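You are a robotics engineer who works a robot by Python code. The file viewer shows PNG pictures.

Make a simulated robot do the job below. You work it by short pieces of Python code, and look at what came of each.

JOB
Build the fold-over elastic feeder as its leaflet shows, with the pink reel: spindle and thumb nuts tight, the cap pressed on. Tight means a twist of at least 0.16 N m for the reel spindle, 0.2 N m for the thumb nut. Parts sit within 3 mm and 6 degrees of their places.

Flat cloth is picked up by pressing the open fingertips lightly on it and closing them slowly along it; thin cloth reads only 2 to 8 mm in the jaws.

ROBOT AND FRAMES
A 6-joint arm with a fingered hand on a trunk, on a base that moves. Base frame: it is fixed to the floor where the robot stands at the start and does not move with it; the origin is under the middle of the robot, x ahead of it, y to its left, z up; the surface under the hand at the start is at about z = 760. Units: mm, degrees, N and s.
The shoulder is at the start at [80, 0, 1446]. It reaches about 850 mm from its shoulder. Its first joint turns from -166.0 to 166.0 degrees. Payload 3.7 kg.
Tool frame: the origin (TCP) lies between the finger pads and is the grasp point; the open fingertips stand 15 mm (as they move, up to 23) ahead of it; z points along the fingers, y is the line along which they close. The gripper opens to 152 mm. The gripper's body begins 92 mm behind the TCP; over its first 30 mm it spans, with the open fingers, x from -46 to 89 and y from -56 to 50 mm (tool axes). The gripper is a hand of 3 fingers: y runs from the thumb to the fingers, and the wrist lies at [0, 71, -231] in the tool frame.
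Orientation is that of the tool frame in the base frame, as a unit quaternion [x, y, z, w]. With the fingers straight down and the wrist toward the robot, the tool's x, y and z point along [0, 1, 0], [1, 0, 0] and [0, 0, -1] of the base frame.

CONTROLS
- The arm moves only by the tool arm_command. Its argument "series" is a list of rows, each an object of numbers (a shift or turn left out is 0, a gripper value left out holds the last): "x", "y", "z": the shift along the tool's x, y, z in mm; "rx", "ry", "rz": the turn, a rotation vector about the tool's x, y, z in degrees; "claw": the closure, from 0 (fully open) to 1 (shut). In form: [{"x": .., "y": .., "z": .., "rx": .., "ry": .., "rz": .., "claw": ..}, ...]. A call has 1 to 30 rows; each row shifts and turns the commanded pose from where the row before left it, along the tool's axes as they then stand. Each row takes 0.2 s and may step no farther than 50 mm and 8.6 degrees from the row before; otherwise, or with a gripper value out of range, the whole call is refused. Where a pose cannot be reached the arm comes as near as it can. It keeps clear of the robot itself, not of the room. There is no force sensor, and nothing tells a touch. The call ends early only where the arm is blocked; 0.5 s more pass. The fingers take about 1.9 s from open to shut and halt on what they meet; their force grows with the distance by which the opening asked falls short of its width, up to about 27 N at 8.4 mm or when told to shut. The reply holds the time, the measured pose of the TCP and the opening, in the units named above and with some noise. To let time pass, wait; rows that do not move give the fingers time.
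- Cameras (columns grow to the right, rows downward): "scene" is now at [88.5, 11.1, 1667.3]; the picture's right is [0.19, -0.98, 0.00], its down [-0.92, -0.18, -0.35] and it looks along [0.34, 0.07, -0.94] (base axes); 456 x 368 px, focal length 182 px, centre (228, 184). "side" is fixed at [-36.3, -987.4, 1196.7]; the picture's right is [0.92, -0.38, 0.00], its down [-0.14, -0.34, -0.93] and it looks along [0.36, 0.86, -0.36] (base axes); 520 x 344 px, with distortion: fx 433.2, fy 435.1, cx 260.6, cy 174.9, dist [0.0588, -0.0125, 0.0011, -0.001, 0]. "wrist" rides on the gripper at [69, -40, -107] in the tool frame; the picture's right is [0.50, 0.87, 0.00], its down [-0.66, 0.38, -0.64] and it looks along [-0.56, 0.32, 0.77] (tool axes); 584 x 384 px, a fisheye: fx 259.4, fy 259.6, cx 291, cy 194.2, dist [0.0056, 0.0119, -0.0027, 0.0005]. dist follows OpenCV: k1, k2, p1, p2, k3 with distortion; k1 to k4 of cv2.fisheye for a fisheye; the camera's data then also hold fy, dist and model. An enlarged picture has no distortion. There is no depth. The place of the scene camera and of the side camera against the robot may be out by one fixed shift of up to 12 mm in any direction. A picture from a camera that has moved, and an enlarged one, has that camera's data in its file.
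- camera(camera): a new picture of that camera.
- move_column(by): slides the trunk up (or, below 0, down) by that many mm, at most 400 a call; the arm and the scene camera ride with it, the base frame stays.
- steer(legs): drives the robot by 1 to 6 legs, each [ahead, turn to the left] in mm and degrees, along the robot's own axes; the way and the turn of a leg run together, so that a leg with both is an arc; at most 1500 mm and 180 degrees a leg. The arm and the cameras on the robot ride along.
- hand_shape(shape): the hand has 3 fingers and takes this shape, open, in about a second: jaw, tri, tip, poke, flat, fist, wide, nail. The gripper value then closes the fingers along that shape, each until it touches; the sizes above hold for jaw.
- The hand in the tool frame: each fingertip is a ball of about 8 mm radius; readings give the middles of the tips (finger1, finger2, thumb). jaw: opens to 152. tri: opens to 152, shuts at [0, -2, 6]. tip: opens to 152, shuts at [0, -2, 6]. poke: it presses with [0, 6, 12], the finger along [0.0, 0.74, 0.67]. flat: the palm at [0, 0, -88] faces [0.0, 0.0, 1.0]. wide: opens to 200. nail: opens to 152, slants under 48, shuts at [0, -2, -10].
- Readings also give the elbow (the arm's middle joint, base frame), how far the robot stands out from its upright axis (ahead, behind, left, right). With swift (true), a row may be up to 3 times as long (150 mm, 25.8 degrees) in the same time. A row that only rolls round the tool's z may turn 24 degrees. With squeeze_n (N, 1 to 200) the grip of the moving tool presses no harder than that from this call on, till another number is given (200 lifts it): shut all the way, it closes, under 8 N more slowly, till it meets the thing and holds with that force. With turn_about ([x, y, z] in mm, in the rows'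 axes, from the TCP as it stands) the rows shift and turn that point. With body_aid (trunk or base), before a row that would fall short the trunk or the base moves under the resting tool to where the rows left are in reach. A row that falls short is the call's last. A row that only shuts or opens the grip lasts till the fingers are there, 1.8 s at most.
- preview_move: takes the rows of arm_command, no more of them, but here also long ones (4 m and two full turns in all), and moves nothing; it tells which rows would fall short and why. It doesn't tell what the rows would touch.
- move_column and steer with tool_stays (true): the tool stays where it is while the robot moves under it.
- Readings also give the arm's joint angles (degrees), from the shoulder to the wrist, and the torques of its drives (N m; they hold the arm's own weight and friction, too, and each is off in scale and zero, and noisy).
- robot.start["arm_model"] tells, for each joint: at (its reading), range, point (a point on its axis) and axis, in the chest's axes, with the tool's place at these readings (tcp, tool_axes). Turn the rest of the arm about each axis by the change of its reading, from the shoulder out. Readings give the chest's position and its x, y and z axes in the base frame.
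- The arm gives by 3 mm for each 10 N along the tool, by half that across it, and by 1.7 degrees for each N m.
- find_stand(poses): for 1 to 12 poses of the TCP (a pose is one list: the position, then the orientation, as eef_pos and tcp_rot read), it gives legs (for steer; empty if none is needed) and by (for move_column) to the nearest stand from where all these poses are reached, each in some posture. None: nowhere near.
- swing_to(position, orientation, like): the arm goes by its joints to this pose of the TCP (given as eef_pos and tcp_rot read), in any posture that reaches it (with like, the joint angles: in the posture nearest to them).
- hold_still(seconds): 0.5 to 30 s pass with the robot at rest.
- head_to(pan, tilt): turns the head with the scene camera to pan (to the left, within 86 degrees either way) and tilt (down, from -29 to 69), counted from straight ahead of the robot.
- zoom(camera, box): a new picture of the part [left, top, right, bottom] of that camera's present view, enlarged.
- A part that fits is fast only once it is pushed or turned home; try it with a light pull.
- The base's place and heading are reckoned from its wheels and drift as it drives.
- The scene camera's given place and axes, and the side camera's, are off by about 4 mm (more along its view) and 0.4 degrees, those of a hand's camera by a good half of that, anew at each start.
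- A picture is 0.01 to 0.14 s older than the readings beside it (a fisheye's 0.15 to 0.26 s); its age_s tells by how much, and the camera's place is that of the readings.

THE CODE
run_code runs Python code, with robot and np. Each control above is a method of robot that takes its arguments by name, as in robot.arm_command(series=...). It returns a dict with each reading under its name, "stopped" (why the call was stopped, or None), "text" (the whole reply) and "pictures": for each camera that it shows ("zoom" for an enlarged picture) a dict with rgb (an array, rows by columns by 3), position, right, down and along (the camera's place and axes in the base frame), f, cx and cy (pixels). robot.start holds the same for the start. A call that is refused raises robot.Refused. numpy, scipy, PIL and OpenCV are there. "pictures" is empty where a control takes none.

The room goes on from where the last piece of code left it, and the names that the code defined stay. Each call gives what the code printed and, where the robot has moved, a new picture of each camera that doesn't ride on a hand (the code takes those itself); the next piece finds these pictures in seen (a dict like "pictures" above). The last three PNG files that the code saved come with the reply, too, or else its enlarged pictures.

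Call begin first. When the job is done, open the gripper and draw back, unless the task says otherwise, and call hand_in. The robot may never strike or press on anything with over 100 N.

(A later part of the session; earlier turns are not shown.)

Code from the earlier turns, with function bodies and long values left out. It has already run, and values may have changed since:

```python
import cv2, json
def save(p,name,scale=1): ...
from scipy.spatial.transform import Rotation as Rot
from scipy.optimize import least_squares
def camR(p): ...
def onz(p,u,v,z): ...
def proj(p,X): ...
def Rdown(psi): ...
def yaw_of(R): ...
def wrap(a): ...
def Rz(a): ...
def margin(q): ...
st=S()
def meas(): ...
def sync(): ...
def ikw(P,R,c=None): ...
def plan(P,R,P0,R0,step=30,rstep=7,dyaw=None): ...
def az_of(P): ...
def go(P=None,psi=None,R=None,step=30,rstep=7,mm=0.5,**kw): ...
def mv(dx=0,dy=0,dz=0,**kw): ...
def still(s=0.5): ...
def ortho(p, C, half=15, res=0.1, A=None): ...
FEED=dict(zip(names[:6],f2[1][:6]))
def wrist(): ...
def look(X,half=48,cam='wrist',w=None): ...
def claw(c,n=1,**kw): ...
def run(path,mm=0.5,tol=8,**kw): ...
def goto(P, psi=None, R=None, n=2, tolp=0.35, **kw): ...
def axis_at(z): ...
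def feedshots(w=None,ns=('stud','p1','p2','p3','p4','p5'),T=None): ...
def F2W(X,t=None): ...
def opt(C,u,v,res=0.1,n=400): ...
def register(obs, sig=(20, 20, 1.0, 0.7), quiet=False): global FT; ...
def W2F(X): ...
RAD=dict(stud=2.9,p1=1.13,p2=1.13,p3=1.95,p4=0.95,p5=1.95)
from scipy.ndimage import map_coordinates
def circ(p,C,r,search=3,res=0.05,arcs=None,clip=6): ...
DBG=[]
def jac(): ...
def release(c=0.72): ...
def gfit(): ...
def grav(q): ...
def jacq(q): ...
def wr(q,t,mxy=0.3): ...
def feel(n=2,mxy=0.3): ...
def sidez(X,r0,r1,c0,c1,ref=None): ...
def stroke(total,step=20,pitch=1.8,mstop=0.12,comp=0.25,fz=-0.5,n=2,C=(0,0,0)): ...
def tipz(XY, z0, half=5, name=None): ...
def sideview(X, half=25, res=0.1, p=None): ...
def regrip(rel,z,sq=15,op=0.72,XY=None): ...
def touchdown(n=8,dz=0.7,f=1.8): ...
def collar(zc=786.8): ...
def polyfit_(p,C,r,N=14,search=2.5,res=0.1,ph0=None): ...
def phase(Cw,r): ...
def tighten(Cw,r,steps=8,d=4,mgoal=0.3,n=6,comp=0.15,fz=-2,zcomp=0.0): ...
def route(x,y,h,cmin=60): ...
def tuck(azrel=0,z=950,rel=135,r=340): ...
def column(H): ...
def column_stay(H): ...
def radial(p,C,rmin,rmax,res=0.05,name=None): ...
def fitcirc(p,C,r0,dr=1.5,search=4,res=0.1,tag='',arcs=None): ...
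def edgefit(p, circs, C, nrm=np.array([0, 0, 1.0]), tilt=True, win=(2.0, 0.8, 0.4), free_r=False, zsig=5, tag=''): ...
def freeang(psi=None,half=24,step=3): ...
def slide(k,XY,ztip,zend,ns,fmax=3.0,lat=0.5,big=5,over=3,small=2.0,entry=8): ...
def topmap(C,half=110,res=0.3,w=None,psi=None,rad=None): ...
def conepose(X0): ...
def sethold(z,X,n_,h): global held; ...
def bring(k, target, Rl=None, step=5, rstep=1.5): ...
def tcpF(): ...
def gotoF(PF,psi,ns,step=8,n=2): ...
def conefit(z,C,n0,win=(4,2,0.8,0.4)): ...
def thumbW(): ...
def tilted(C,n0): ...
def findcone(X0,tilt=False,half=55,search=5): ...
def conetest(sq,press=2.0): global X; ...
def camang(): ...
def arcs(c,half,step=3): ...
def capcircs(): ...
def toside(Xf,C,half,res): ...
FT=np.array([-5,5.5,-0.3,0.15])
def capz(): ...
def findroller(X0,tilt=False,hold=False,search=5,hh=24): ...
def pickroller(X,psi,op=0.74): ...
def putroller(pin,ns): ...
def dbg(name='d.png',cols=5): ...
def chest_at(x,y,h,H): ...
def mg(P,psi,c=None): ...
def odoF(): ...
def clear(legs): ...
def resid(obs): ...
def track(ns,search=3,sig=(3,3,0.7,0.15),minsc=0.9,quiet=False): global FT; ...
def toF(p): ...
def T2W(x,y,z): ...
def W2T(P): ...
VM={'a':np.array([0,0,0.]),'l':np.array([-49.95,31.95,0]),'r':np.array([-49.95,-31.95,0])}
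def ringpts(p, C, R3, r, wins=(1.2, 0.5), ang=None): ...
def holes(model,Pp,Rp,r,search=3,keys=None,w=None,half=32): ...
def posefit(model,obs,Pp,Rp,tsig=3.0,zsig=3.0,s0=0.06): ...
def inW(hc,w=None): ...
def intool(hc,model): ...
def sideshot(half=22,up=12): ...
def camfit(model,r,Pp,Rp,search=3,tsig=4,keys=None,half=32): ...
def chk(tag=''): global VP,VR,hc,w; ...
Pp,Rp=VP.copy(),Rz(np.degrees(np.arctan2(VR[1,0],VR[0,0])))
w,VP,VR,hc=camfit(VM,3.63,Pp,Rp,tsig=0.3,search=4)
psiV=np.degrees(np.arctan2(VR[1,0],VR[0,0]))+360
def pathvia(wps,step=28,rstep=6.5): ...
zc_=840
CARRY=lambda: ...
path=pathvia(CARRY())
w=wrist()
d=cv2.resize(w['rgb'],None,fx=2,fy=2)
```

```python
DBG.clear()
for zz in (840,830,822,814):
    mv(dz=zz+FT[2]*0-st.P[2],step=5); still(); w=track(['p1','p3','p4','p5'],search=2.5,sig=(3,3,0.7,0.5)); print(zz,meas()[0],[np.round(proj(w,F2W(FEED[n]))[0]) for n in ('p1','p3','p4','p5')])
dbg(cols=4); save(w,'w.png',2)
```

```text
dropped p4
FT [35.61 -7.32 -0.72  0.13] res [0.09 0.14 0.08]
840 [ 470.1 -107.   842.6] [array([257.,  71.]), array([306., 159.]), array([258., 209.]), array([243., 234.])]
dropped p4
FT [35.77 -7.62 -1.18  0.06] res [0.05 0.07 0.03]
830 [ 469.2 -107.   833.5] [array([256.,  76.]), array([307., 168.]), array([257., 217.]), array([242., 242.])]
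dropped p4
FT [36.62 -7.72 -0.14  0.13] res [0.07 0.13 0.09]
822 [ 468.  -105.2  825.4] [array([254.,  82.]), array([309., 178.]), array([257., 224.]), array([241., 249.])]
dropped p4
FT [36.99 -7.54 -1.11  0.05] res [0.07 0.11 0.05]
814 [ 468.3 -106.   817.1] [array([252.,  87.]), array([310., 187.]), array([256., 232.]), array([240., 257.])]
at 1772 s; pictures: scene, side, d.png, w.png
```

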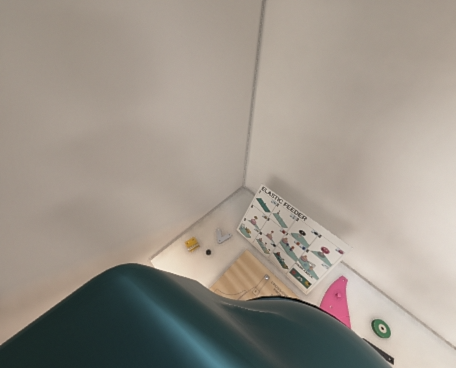

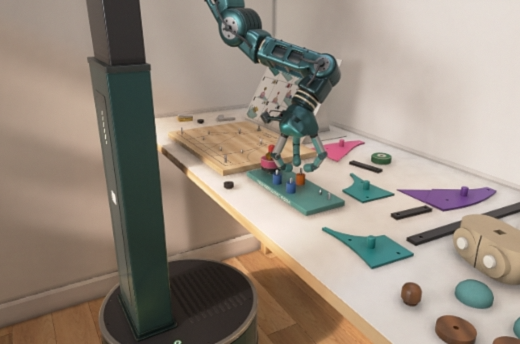

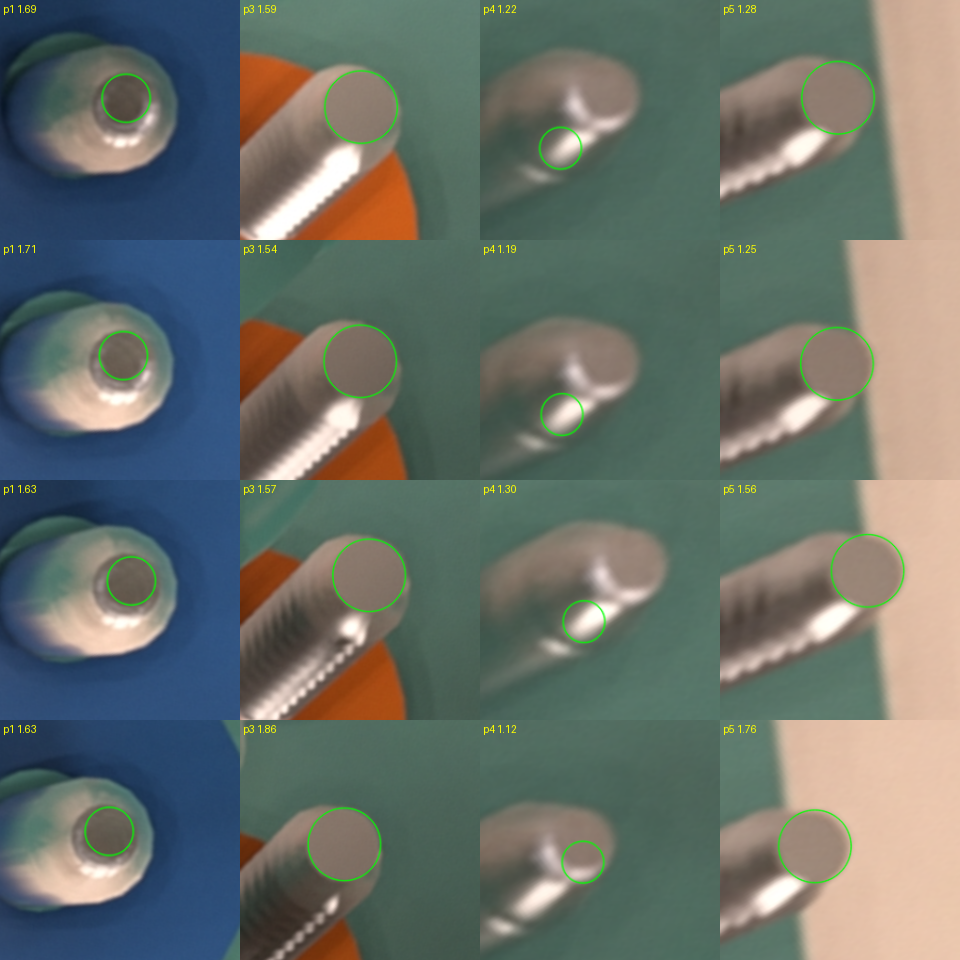

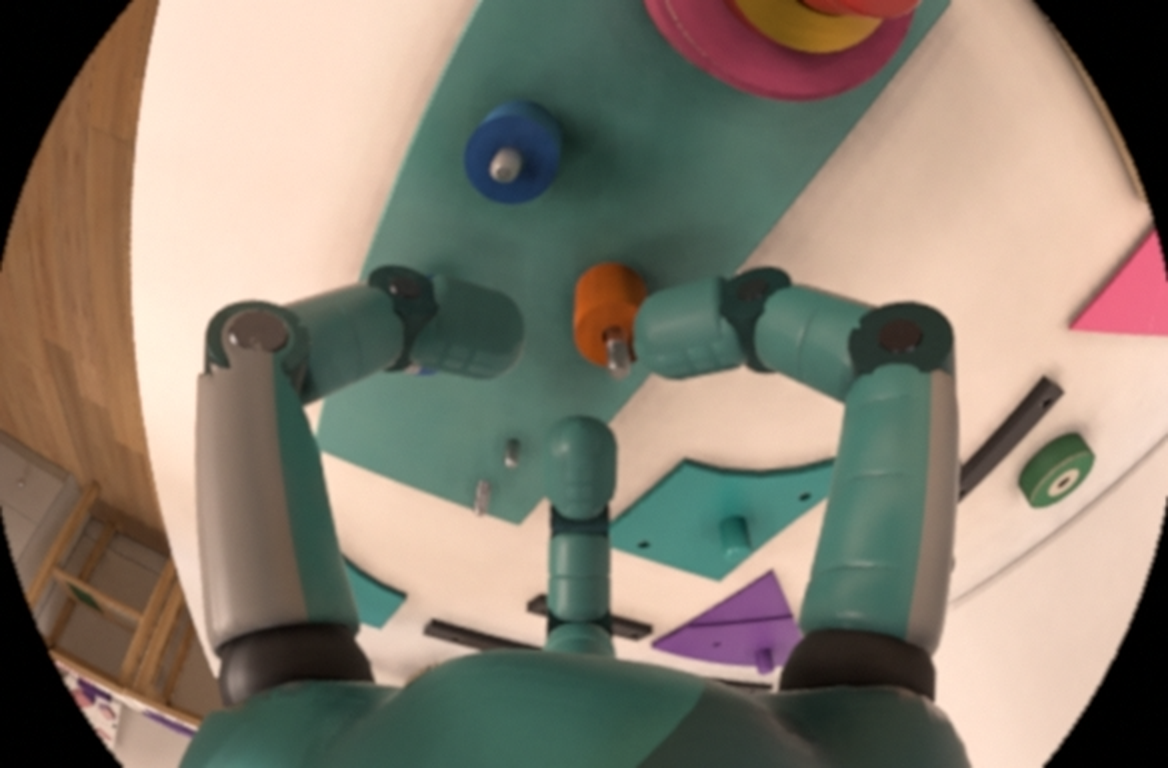

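```python
def arcfit(p,C,r,ang,wins=(2.5,0.8,0.4),tag=''):
    f=cv2.GaussianBlur(p['rgb'].astype(np.float32),(0,0),1.0); a=np.radians(np.asarray(ang,float)); U=np.stack([np.cos(a),np.sin(a),0*a],1); C=np.array(C,float)
    for wn in wins:
        ds=np.linspace(-wn,wn,61); q=np.array([proj(p,C+U*(r+d)) for d in ds]); I=np.stack([map_coordinates(f[...,k],[q[...,1],q[...,0]],order=1,mode='nearest') for k in range(3)],-1)
        I=I/(I.sum(-1,keepdims=True)+30)
        g=np.linalg.norm(I[2:]-I[:-2],axis=2); k=g.argmax(0); d=ds[k+1]; ok=(k>0)&(k<58)
        s=least_squares(lambda x:(U[:,:2]@x-d)[ok],np.zeros(2),loss='cauchy',f_scale=0.1); C[:2]+=s.x
    im=p['rgb'].copy()
    for q in proj(p,C+U*r): cv2.circle(im,(int(q[0]*16),int(q[1]*16)),24,(0,255,0),-1,cv2.LINE_AA,4)
    fr=float((np.abs(s.fun)<0.15).sum()/len(a)); DBG.append((cv2.resize(im,(300,300)),f'{tag} {fr:.2f}')); return C,fr
DBG.clear(); w=track(['p1','p3','p5'],search=2,sig=(3,3,0.7,0.5))
B1ANG=np.arange(40,161,4); C=F2W([390.9,-70.4,774.8]); z=look(C,half=40); C,fr=arcfit(z,C,11.5,B1ANG,tag='b1'); FEED['b1']=W2F(C); print(FEED['b1'],fr)
def trackV(use=('p5',),quiet=True):
    w=wrist(); obs=[]
    for n,z in feedshots(w,use).items():
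        X,sc,d=circ(z,F2W(FEED[n]),RAD[n],2.5); DBG.append((cv2.resize(d,(240,240)),f'{n} {sc:.2f}'))
        if sc>0.9: obs.append((n,z,X))
    C=F2W(FEED['b1']); z=look(C,half=40,w=w); C,fr=arcfit(z,C,11.5,B1ANG,tag='b1')
    if fr>0.6: obs.append(('b1',z,C))
    register(obs,(3,3,0.7,0.5),quiet); return w
for zz in (822,830,840):
    mv(dz=zz-st.P[2],step=5); still(); trackV(quiet=False); w=track(['p1','p3','p5'],search=2,sig=(3,3,0.7,0.5))
DBG[:]=DBG[-10:]; dbg(cols=5)
```

```text
FT [37.02 -7.56 -1.21  0.05] res [0.07 0.13 0.07]
[391.06 -70.78 774.8 ] 1.0
FT [36.16 -6.82 -0.46  0.15] res [0.01 0.01]
FT [36.17 -6.92 -0.57  0.18] res [0.06 0.1  0.05]
FT [35.9  -6.61 -1.17  0.16] res [0.01 0.01]
FT [35.94 -6.55 -1.17  0.14] res [0.04 0.07 0.05]
FT [36.04 -8.91 -2.94 -0.05] res [0.04 0.03]
dropped p3
FT [35.56 -8.58 -2.66  0.08] res [0.   0.01]
at 1776 s; pictures: scene, side, d.png
```

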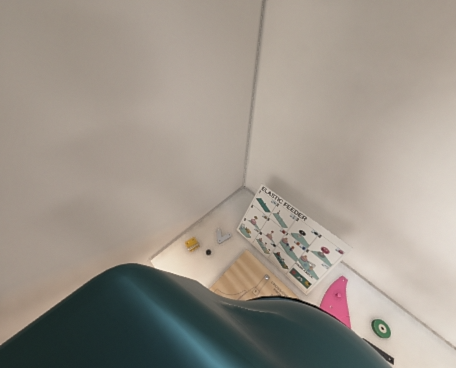

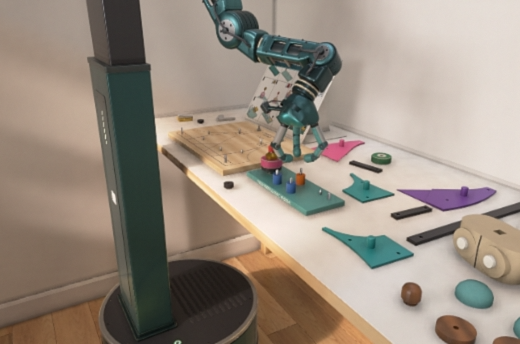

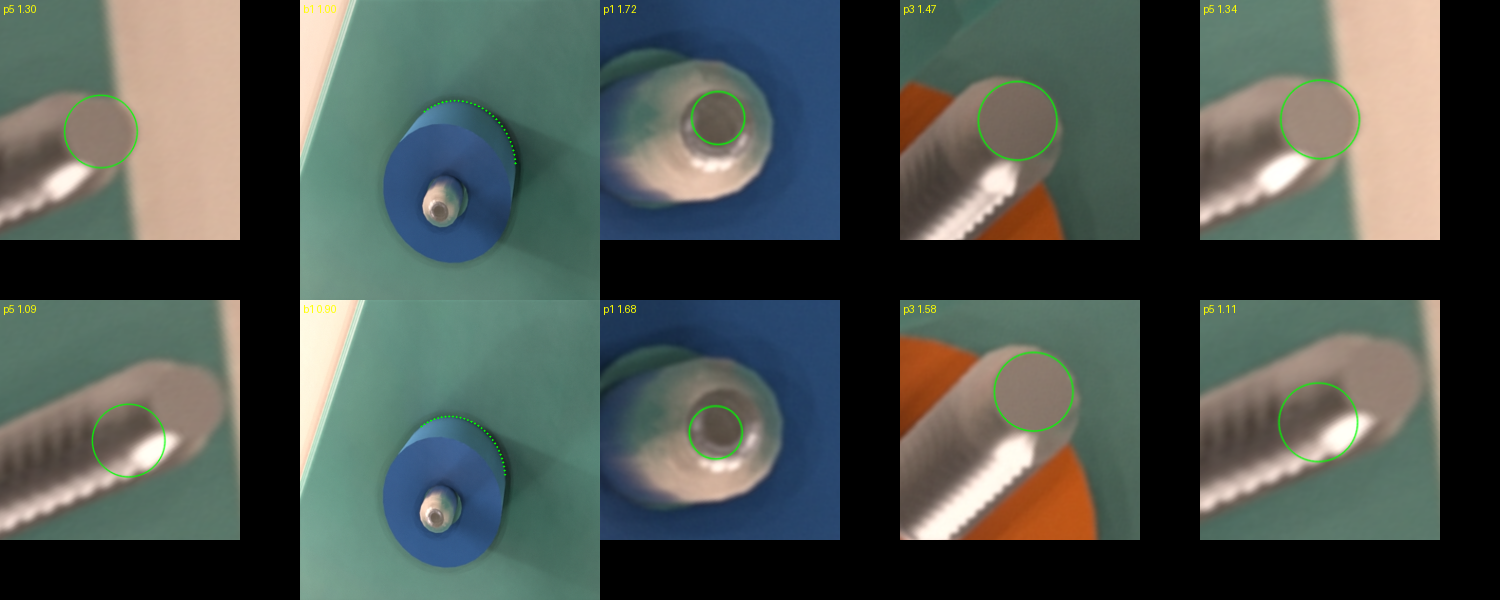

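```python
TPL={}
def mktpl(name,XF,w=None,half=6,res=0.1,zh=40):
    X=F2W(XF); z=look(X,half=zh,w=w); im=ortho(z,X,half,res); FEED[name]=np.array(XF,float); TPL[name]=(im,half,res,zh); DBG.append((cv2.resize(im,(240,240)),name))
def findtpl(name,w=None,search=4):
    im,half,res,zh=TPL[name]; X=F2W(FEED[name]); z=look(X,half=zh,w=w)
    if z is None: return None
    big=ortho(z,X,half+search,res); f=lambda a:cv2.GaussianBlur(a.astype(np.float32),(0,0),1.5)
    m=cv2.matchTemplate(f(big),f(im),cv2.TM_CCOEFF_NORMED); v,u=np.unravel_index(m.argmax(),m.shape); sc=float(m.max())
    if 0<u<m.shape[1]-1 and 0<v<m.shape[0]-1:
        du=0.5*(m[v,u-1]-m[v,u+1])/(m[v,u-1]-2*m[v,u]+m[v,u+1]); dv=0.5*(m[v-1,u]-m[v+1,u])/(m[v-1,u]-2*m[v,u]+m[v+1,u])
    else: du=dv=0; sc=0
    n=im.shape[0]; Y=opt(X,u+du+(n-1)/2,v+dv+(n-1)/2,res,big.shape[0]); d=big.copy(); cv2.rectangle(d,(u,v),(u+n,v+n),(0,255,0),1); DBG.append((cv2.resize(d,(240,240)),f'{name} {sc:.3f}'))
    return z,Y,sc
FT[:]=[36.17,-6.92,-0.57,0.15]
mv(dz=822-st.P[2],step=5); still(); DBG.clear(); w=track(['p1','p3','p5'],search=2.5,sig=(3,3,0.7,0.5))
C=W2F(onz(w,260.5,253.5,774.8+FT[2])); print(C); mktpl('bc',C,w)
def trackV(tp=('bc',),b1=True,quiet=True):
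    w=wrist(); obs=[]
    for n in tp:
        r=findtpl(n,w)
        if r and r[2]>0.93: obs.append((n,r[0],r[1]))
    if b1:
        C=F2W(FEED['b1']); z=look(C,half=40,w=w); C,fr=arcfit(z,C,11.5,B1ANG,tag='b1')
        if fr>0.6: obs.append(('b1',z,C))
    if len(obs)<2: print('only',[o[0] for o in obs])
    if obs: register(obs,(3,3,0.7,0.5),quiet)
    return w
for zz in (815,840):
    mv(dz=zz-st.P[2],step=5); still(); trackV(quiet=False); w=track(['p1','p3'],search=2,sig=(3,3,0.7,0.5))
dbg(cols=4)
```

```text
FT [35.74 -7.99 -1.68  0.06] res [0.08 0.12 0.05]
[ 487.8  -220.42  774.8 ]
FT [36.24 -7.44 -0.33  0.11] res [0.03 0.02]
FT [36.4  -7.67 -0.91  0.21] res [0.01 0.02]
FT [37.1  -7.65 -0.53  0.3 ] res [0.01 0.  ]
FT [36.44 -7.11  0.2   0.12] res [0.02 0.03]
at 1781 s; pictures: scene, side, d.png
```

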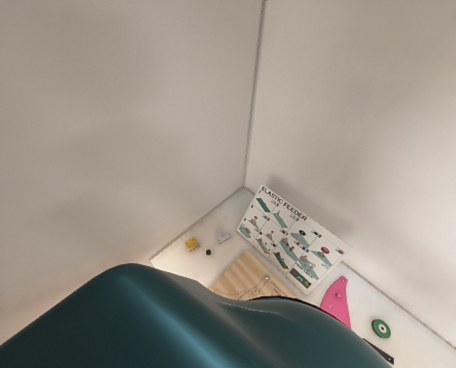

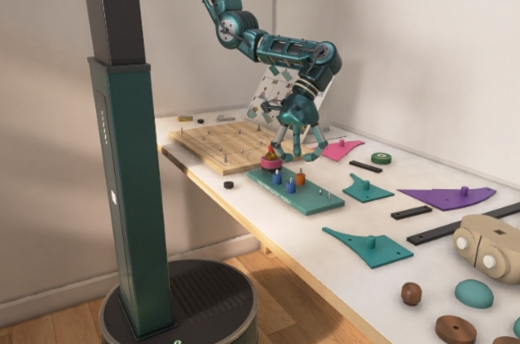

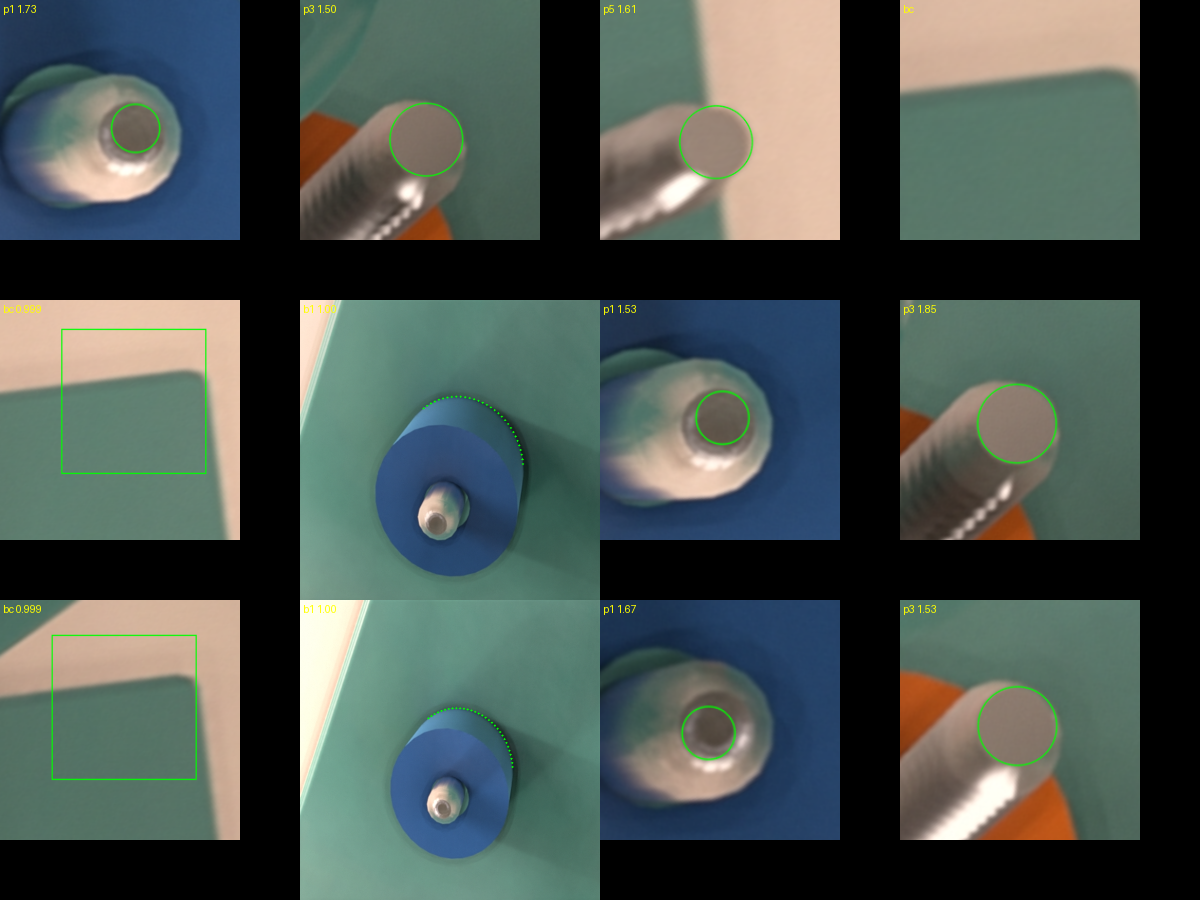

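```python
mv(dz=819-st.P[2],step=6); still(); DBG.clear(); w=track(['p1','p3'],search=2.5,sig=(3,3,0.7,0.5)); w=track(['p1','p3','p5'],search=1.5,sig=(3,3,0.7,0.5))
mktpl('bc',[490.5,-224.5,774.8],w,half=7); trackV(quiet=False)
mv(dz=zc_-st.P[2],step=10)
G=VP+VR@[-11.5,0,0]; psiV=np.degrees(np.arctan2(VR[1,0],VR[0,0]))+360
run(pathvia(CARRY()[::-1][1:]+[([G[0],G[1],zc_],psiV)])); claw(0.69,2)
def Vedges():
    pts=[];nr=[]
    for k in 'alr':
        for a in np.radians(np.arange(0,360,9.)): u=np.array([np.cos(a),np.sin(a),0]); pts.append(VM[k]+3.64*u); nr.append(u)
    for k,sg in (('l',1),('r',-1)):
        d=VM[k]/np.linalg.norm(VM[k]); n=sg*np.array([d[1],-d[0],0])   # outward
        for t in np.arange(2,58,1.5): pts.append(d*t+11*n); nr.append(n)
        for t in np.arange(19,58,1.5): pts.append(d*t-11*n); nr.append(-n)
    return np.array(pts),np.array(nr)
VE=Vedges()
def teal(I): return (I[...,1]-I[...,0])>12
def outfit(ps,E,Pp,Rp,wins=(1.5,0.7,0.35),tsig=5,mask=teal,tag='',gmin=1.5):
    pts,nr=E; F=[cv2.GaussianBlur(p['rgb'].astype(np.float32),(0,0),1.0) for p in ps]; x=np.zeros(6)
    def pose(x): return Pp+x[:3],Rot.from_rotvec(x[3:],degrees=True).as_matrix()@Rp
    for wn in wins:
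        P,R=pose(x); M=[]
        for p,f in zip(ps,F):
            ds=np.linspace(-wn,wn,41); q=np.array([proj(p,P+(pts+nr*d)@R.T) for d in ds]); H_,W_=f.shape[:2]
            ins=((q[...,0]>2)&(q[...,0]<W_-3)&(q[...,1]>2)&(q[...,1]<H_-3)).all(0)
            samp=lambda q:np.stack([map_coordinates(f[...,k],[q[...,1],q[...,0]],order=1,mode='nearest') for k in range(3)],-1)
            I=samp(q); inner=samp(proj(p,P+(pts-nr*(np.where(np.arange(len(pts))<NH,-1,1)*(wn+0.6))[:,None])@R.T))
            g=np.linalg.norm(I[2:]-I[:-2],axis=2)/np.linalg.norm(q[2:]-q[:-2],axis=2); k=g.argmax(0); idx=np.arange(len(pts))
            ok=ins&(k>0)&(k<38)&(g.max(0)>gmin)&~mask(inner)
            tg=np.cross([0,0,1],nr); tt=proj(p,P+(pts+0.1*tg)@R.T)-proj(p,P+pts@R.T); nn=np.stack([tt[:,1],-tt[:,0]],1); nn/=np.linalg.norm(nn,axis=1)[:,None]
            sc=np.linalg.norm(P-p['position'])/p['f']
            M.append((p,pts[ok],q[k+1,idx][ok],nn[ok],sc))
        def res(x):
            P,R=pose(x); return np.r_[np.concatenate([((proj(p,P+a@R.T)-Q)*nn).sum(1)*sc/0.08 for p,a,Q,nn,sc in M if len(a)]),x[3:5]/tsig*0.5,x[2]/10]
        s=least_squares(res,x,loss='cauchy',f_scale=0.8); x=s.x
    P,R=pose(x)
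    for p,a,Q,nn,sc in M:
        im=p['rgb'].copy()
        if len(a):
            for q in proj(p,P+a@R.T): cv2.circle(im,(int(q[0]*16),int(q[1]*16)),20,(0,255,0),-1,cv2.LINE_AA,4)
        DBG.append((im,tag))
    print(tag,'pose',P,'yaw %.1f'%np.degrees(np.arctan2(R[1,0],R[0,0])),'tilt',R[:2,2]*57.3,'inl',int((np.abs(s.fun)<1).sum()),len(s.fun)); return P,R
NH=120
def Vfit(Pp,Rp,tsig=5,pre=True):
    w=wrist()
    if pre:
        _,obs=holes(VM,Pp,Rp,3.64,search=3,keys='al',w=w); obs=[o for o in obs if o[4]>0.7]; DBG[:]=DBG[:-2]
        if obs: Pp,Rp=posefit(VM,obs,Pp,Rp,tsig=1.0,zsig=1.0)
    ps=[look(Pp+Rp@np.array(c),half=48,w=w) for c in ([-42,24,0],[-8,0,0],[-32,-26,0])]
    P,R=outfit(ps,VE,Pp,Rp,tsig=tsig,tag='V'); Rc=camR(w); return w,P,R,(Rc.T@(P-w['position']),Rc.T@R)
goto([G[0],G[1],785],psi=psiV,step=10)
w,VP,VR,hc=Vfit(VP,VR); dbg(cols=3)
```

```text
FT [37.34 -7.78  0.14  0.2 ] res [0. 0.]
FT [37.18 -7.7   0.52  0.04] res [0.09 0.16 0.08]
FT [37.18 -7.72  0.51  0.04] res [0. 0.]
pose [499.2  650.57 767.48] yaw -151.0 tilt [-0.06  0.06] res [0. 0.] r [np.float64(3.64), np.float64(3.64)] in [1.01, 0.99]
V pose [499.23 650.55 767.54] yaw -151.0 tilt [-0.1   0.11] inl 248 259
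at 1796 s; pictures: scene, side, d.png
```

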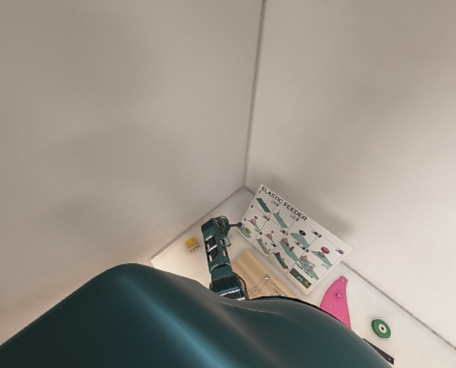

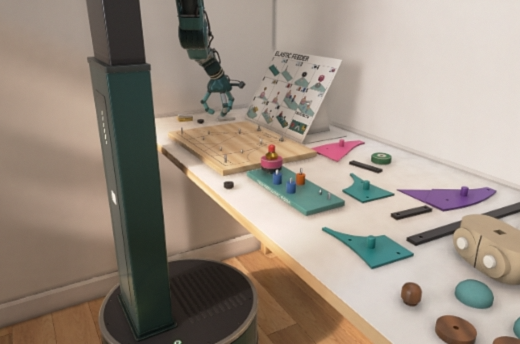

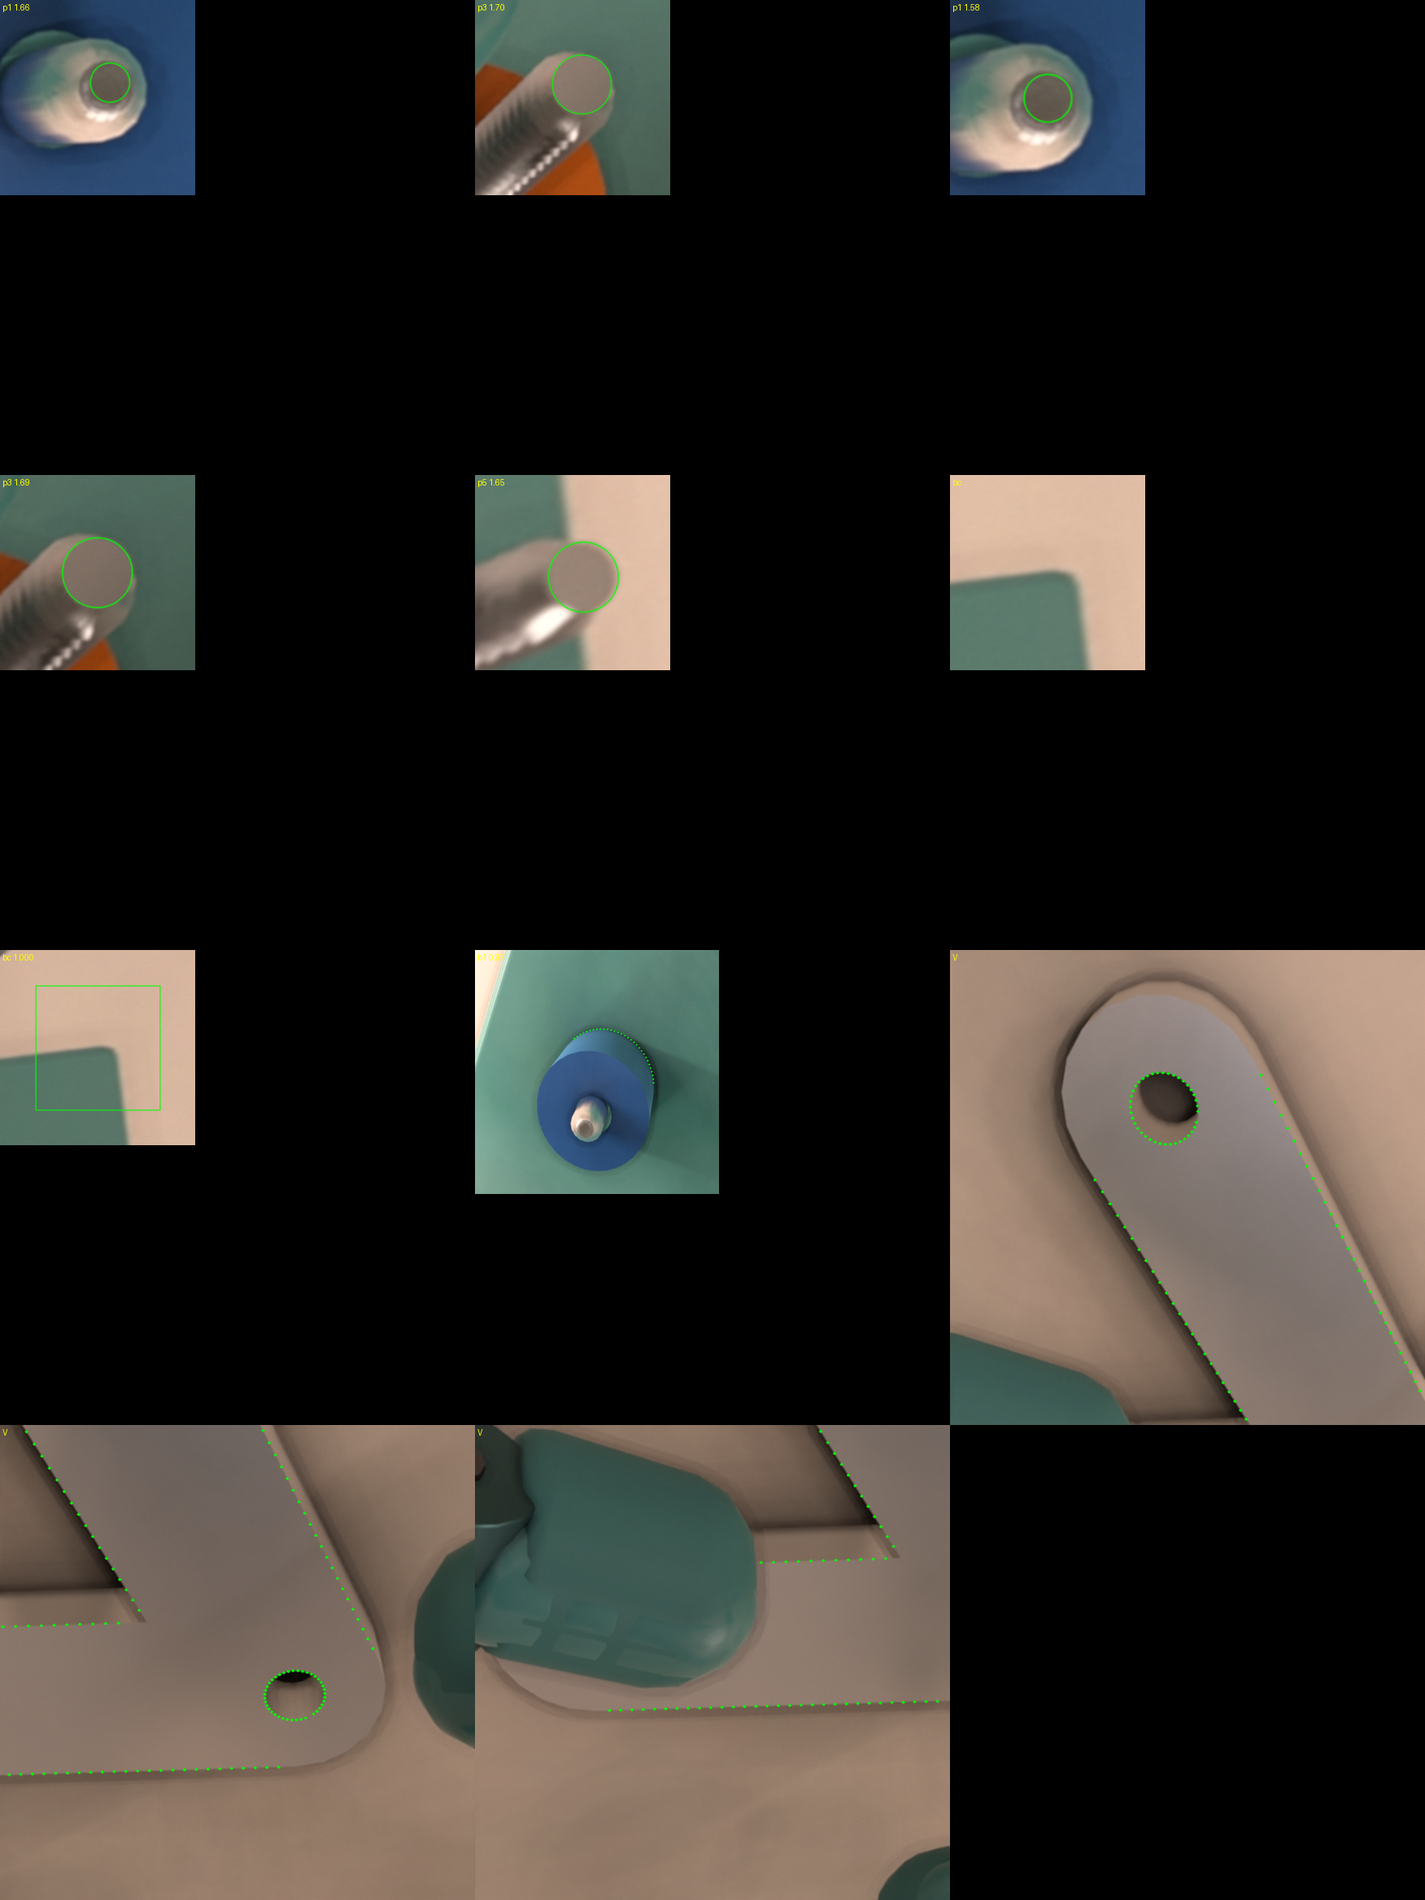

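```python
def chk(tag=''):
    global w,VP,VR,hc
    DBG.clear(); w,VP,VR,hc=Vfit(*inW(hc)); it=intool(hc,VM); print('>>',tag,st.last['time_s'],[float(it[k][2]) for k in 'alr'],st.last['opening'],[t[2] for t in st.last['fingertips']])
def gripV(sq,fz=4.0):
    global w,VP,VR,hc
    G=VP+VR@[-11.5,0,0]; psiV=np.degrees(np.arctan2(VR[1,0],VR[0,0]))
    goto([G[0],G[1],764],psi=psiV,step=5); w,VP,VR,hc=Vfit(VP,VR); G=VP+VR@[-11.5,0,0]; e=G-axis_at(G[2]); print(e); mv(e[0]*0.7,e[1]*0.7,-1.5)
    touchdown(n=14,dz=0.8,f=fz); w,VP,VR,hc=Vfit(VP,VR); chk('down')
    claw(1,2,squeeze_n=sq); print(feel(2)[:3]); w,VP,VR,hc=Vfit(VP,VR); chk('shut')
gripV(9)
mv(dz=12,step=4); still(); chk('up')
for i in range(2):
    run(pathvia([(st.P+[-15,-15,0],yaw_of(st.R)-25),(st.P,yaw_of(st.R))]*2,step=8,rstep=5)); still(); chk('moved')
dbg(cols=3)
```

```text
pose [498.66 651.47 767.19] yaw -151.1 tilt [-0.23  0.12] res [0. 0.] r [np.float64(3.64), np.float64(3.63)] in [1.0, 1.01]
V pose [498.58 651.5  767.09] yaw -151.1 tilt [ 0.01 -0.08] inl 269 279
[0.84 0.67 0.  ]
z 762.8 Fz 0.9 47.8
z 762.8 Fz -0.4 47.8
z 761.0 Fz -0.3 47.8
z 758.5 Fz -0.6 47.8
z 758.5 Fz -0.8 47.8
z 758.3 Fz -0.9 48.0
z 758.3 Fz -3.9 47.9
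z 758.1 Fz -5.9 48.0
pose [498.84 649.45 767.36] yaw -151.0 tilt [ 0.11 -0.09] res [0. 0.] r [np.float64(3.67), np.float64(3.67)] in [1.01, 1.0]
V pose [498.91 649.44 767.41] yaw -151.0 tilt [-0.08  0.07] inl 279 283
pose [498.9  649.43 767.43] yaw -151.0 tilt [-0.08  0.07] res [0. 0.] r [np.float64(3.66), np.float64(3.66)] in [1.01, 1.0]
V pose [498.93 649.43 767.44] yaw -151.0 tilt [-0.09  0.1 ] inl 280 283
>> down 1812.0 [-11.16, -11.4, -11.21] 48.0 [-9.2, -9.8, -9.8]
[ 0.82  1.88 -4.47]
pose [500.38 652.31 767.77] yaw -151.1 tilt [0.03 0.09] res [0. 0.] r [np.float64(3.67), np.float64(3.66)] in [0.97, 1.01]
V pose [500.36 652.36 767.67] yaw -151.1 tilt [0.09 0.06] inl 207 227
pose [500.34 652.33 767.73] yaw -151.1 tilt [0.11 0.06] res [0. 0.] r [np.float64(3.66), np.float64(3.65)] in [0.97, 0.99]
V pose [500.35 652.36 767.67] yaw -151.1 tilt [0.1  0.05] inl 209 230
>> shut 1814.0 [-12.5, -12.5, -12.4] 31.2 [-10.3, -11.3, -11.6]
pose [501.12 652.89 778.21] yaw -151.2 tilt [0.05 0.11] res [0. 0.] r [np.float64(3.65), np.float64(3.64)] in [0.88, 0.99]
V pose [501.09 652.94 778.11] yaw -151.1 tilt [0.21 0.23] inl 208 230
>> up 1815.4 [-12.41, -12.24, -12.21] 30.4 [-10.3, -11.3, -11.6]
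pose [500.58 652.38 778.45] yaw -151.2 tilt [0.05 0.24] res [0. 0.] r [np.float64(3.66), np.float64(3.64)] in [0.81, 0.99]
V pose [500.45 652.48 778.24] yaw -151.0 tilt [0.65 0.67] inl 207 231
>> moved 1821.2 [-12.68, -11.67, -11.65] 30.4 [-10.3, -11.3, -11.6]
pose [500.61 652.5  779.39] yaw -151.4 tilt [1.13 0.89] res [0. 0.] r [np.float64(3.68), np.float64(3.64)] in [0.82, 0.99]
V pose [500.45 652.63 779.12] yaw -151.2 tilt [1.91 1.12] inl 202 220
>> moved 1826.8 [-12.85, -10.94, -11.11] 30.9 [-10.3, -11.3, -11.6]
at 1827 s; pictures: scene, side, d.png
```

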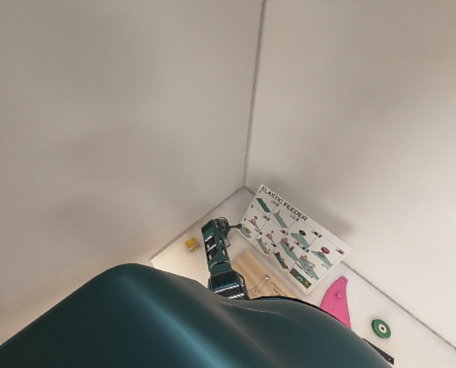

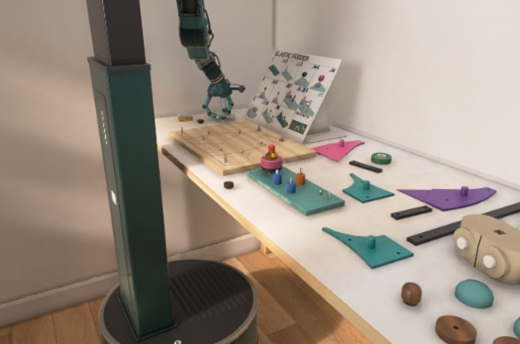

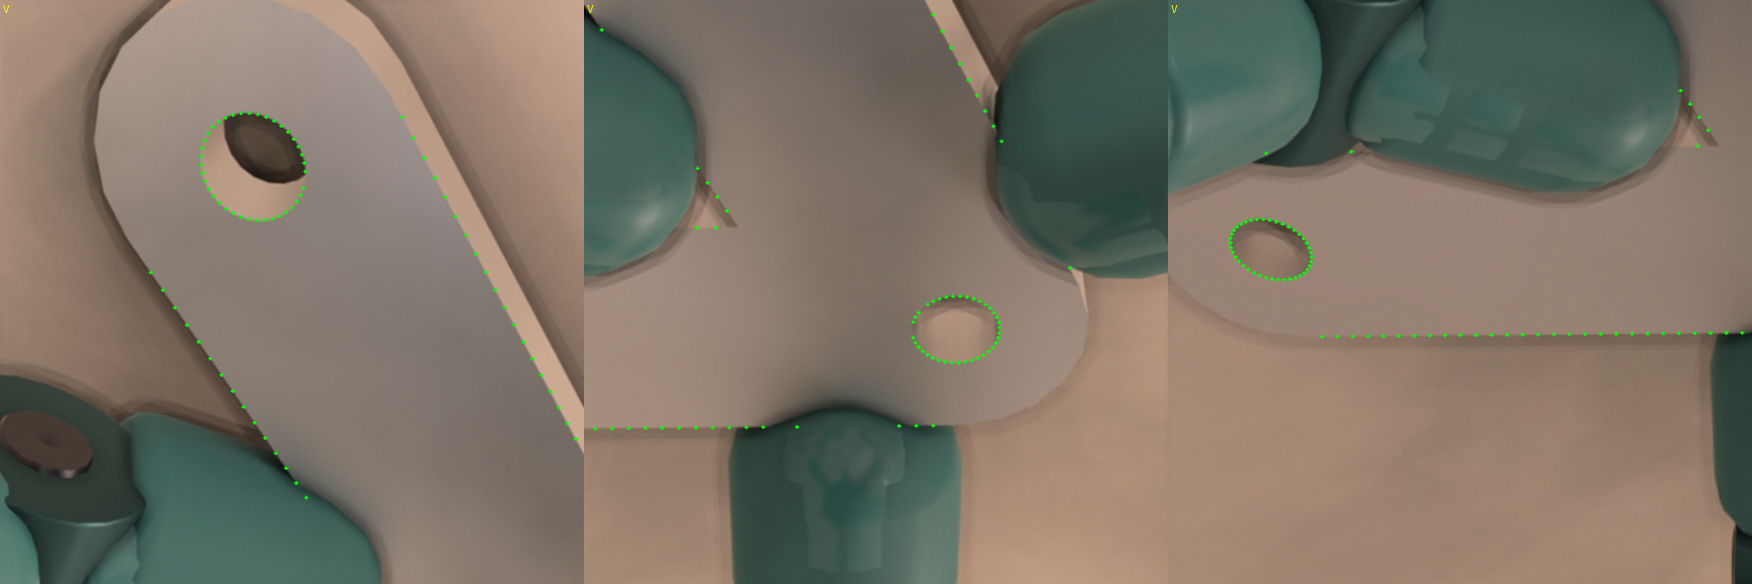

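```python
mv(dz=-8,step=3); touchdown(n=10,dz=0.9,f=1.5); release(0.69); sync(); mv(dz=5,step=3); still()
VP[2]=767.5; VR=Rz(np.degrees(np.arctan2(VR[1,0],VR[0,0]))); w,VP,VR,hc=Vfit(VP,VR)
gripV(9)
mv(dz=10,step=4); still(); chk('up')
it=intool(hc,VM); assert max(it[k][2] for k in 'alr')<-11.3
run(pathvia([(np.r_[st.P[:2],zc_],yaw_of(st.R))],step=20)+[]); 
run(pathvia(CARRY())); still()
def Vtarget(ztop):
    p1,p2,p3=[F2W(FEED[n]) for n in ('p1','p2','p3')]; d=p3-(p1+p2)/2; R=Rz(np.degrees(np.arctan2(d[1],d[0])))
    c=(p1+p2+p3)/3-R@(sum(VM.values())/3); return np.r_[c[:2],ztop+FT[2]],R
def Verr(ztop):
    Pt,Rt=Vtarget(ztop); return {k:np.round(Pt+Rt@(VM[k]-[0,0,8])-(VP+VR@(VM[k]-[0,0,8])),2) for k in VM}
def movepart(Pp,Rp,Pt,Rt,gain=1.0,step=6,lev=True):
    Q=Rt@Rp.T
    rv=Rot.from_matrix(Q).as_rotvec()*gain
    if not lev: rv[:2]=0
    Q=Rot.from_rotvec(rv).as_matrix(); P,R=meas(); d=(Pt-Pp)*[gain,gain,1]+(Q-np.eye(3))@(P-Pp)
    run(plan(st.P+d,Q@st.R,st.P,st.R,step,2.0)); still()
chk('arrived'); trackV(quiet=False); print(Verr(830))
dbg(cols=3); save(w,'w.png',2)
```

```text
z 759.2 Fz -1.3 30.4
z 757.7 Fz -1.3 30.5
z 757.7 Fz -0.9 30.5
z 757.1 Fz -2.0 30.6
pose [500.87 651.54 766.95] yaw -151.1 tilt [-0.19  0.01] res [0. 0.] r [np.float64(3.63), np.float64(3.63)] in [1.0, 1.01]
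V pose [500.86 651.55 766.95] yaw -151.0 tilt [-0.12  0.09] inl 267 277
pose [501.54 651.31 767.22] yaw -151.0 tilt [-0.02  0.08] res [0. 0.] r [np.float64(3.67), np.float64(3.67)] in [1.0, 1.01]
V pose [501.56 651.33 767.2 ] yaw -151.1 tilt [-0.12 -0.06] inl 269 282
[-0.37  1.17  0.  ]
z 765.1 Fz 0.1 48.0
z 761.6 Fz -0.4 48.0
z 760.9 Fz 0.4 48.0
z 759.7 Fz 1.0 48.0
z 758.9 Fz 0.3 48.0
z 758.9 Fz 0.7 48.0
z 758.4 Fz -0.7 48.0
z 758.4 Fz -1.6 47.7
z 758.1 Fz -4.8 48.1
pose [500.52 652.17 767.44] yaw -151.0 tilt [-0.03 -0.07] res [0. 0.] r [np.float64(3.67), np.float64(3.66)] in [1.0, 1.01]
V pose [500.49 652.22 767.33] yaw -151.0 tilt [ 0.02 -0.08] inl 274 282
pose [500.49 652.18 767.41] yaw -151.0 tilt [ 0.03 -0.08] res [0. 0.] r [np.float64(3.66), np.float64(3.65)] in [1.0, 1.0]
V pose [500.49 652.22 767.33] yaw -151.0 tilt [-0.03 -0.07] inl 272 283
>> down 1856.7 [-11.51, -11.46, -11.69] 48.1 [-9.4, -10.7, -10.1]
[ 0.47  0.76 -2.75]
pose [502.72 652.16 767.86] yaw -151.2 tilt [ 0.16 -0.08] res [0. 0.] r [np.float64(3.68), np.float64(3.67)] in [0.96, 1.0]
V pose [502.73 652.19 767.8 ] yaw -151.2 tilt [0.19 0.08] inl 215 228
pose [502.74 652.15 767.88] yaw -151.2 tilt [0.21 0.07] res [0. 0.] r [np.float64(3.65), np.float64(3.65)] in [0.97, 1.01]
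V pose [502.73 652.19 767.8 ] yaw -151.2 tilt [0.18 0.07] inl 214 232
>> shut 1858.6 [-12.66, -12.4, -12.61] 31.2 [-10.8, -10.4, -10.9]
pose [503.16 653.34 776.29] yaw -151.3 tilt [0.24 0.13] res [0. 0.] r [np.float64(3.65), np.float64(3.64)] in [0.85, 1.0]
V pose [503.07 653.42 776.14] yaw -151.2 tilt [0.58 0.43] inl 209 224
>> up 1860.1 [-12.75, -12.05, -12.3] 30.8 [-10.9, -10.8, -10.9]
pose [ 478.68 -103.75  855.38] yaw 6.3 tilt [-0.7   0.39] res [0. 0.] r [np.float64(3.66), np.float64(3.64)] in [0.89, 1.01]
V pose [ 478.81 -103.89  855.14] yaw 6.6 tilt [-1.59  0.3 ] inl 200 219
>> arrived 1870.0 [-12.74, -11.13, -11.42] 29.8 [-10.9, -9.8, -10.9]
FT [36.35 -7.66 -1.08  0.09] res [0.03 0.02]
{'a': array([  1.66,   0.15, -26.23]), 'l': array([  1.5 ,  -0.14, -24.58]), 'r': array([  1.86,  -0.09, -25.12])}
at 1870 s; pictures: scene, side, d.png, w.png
```

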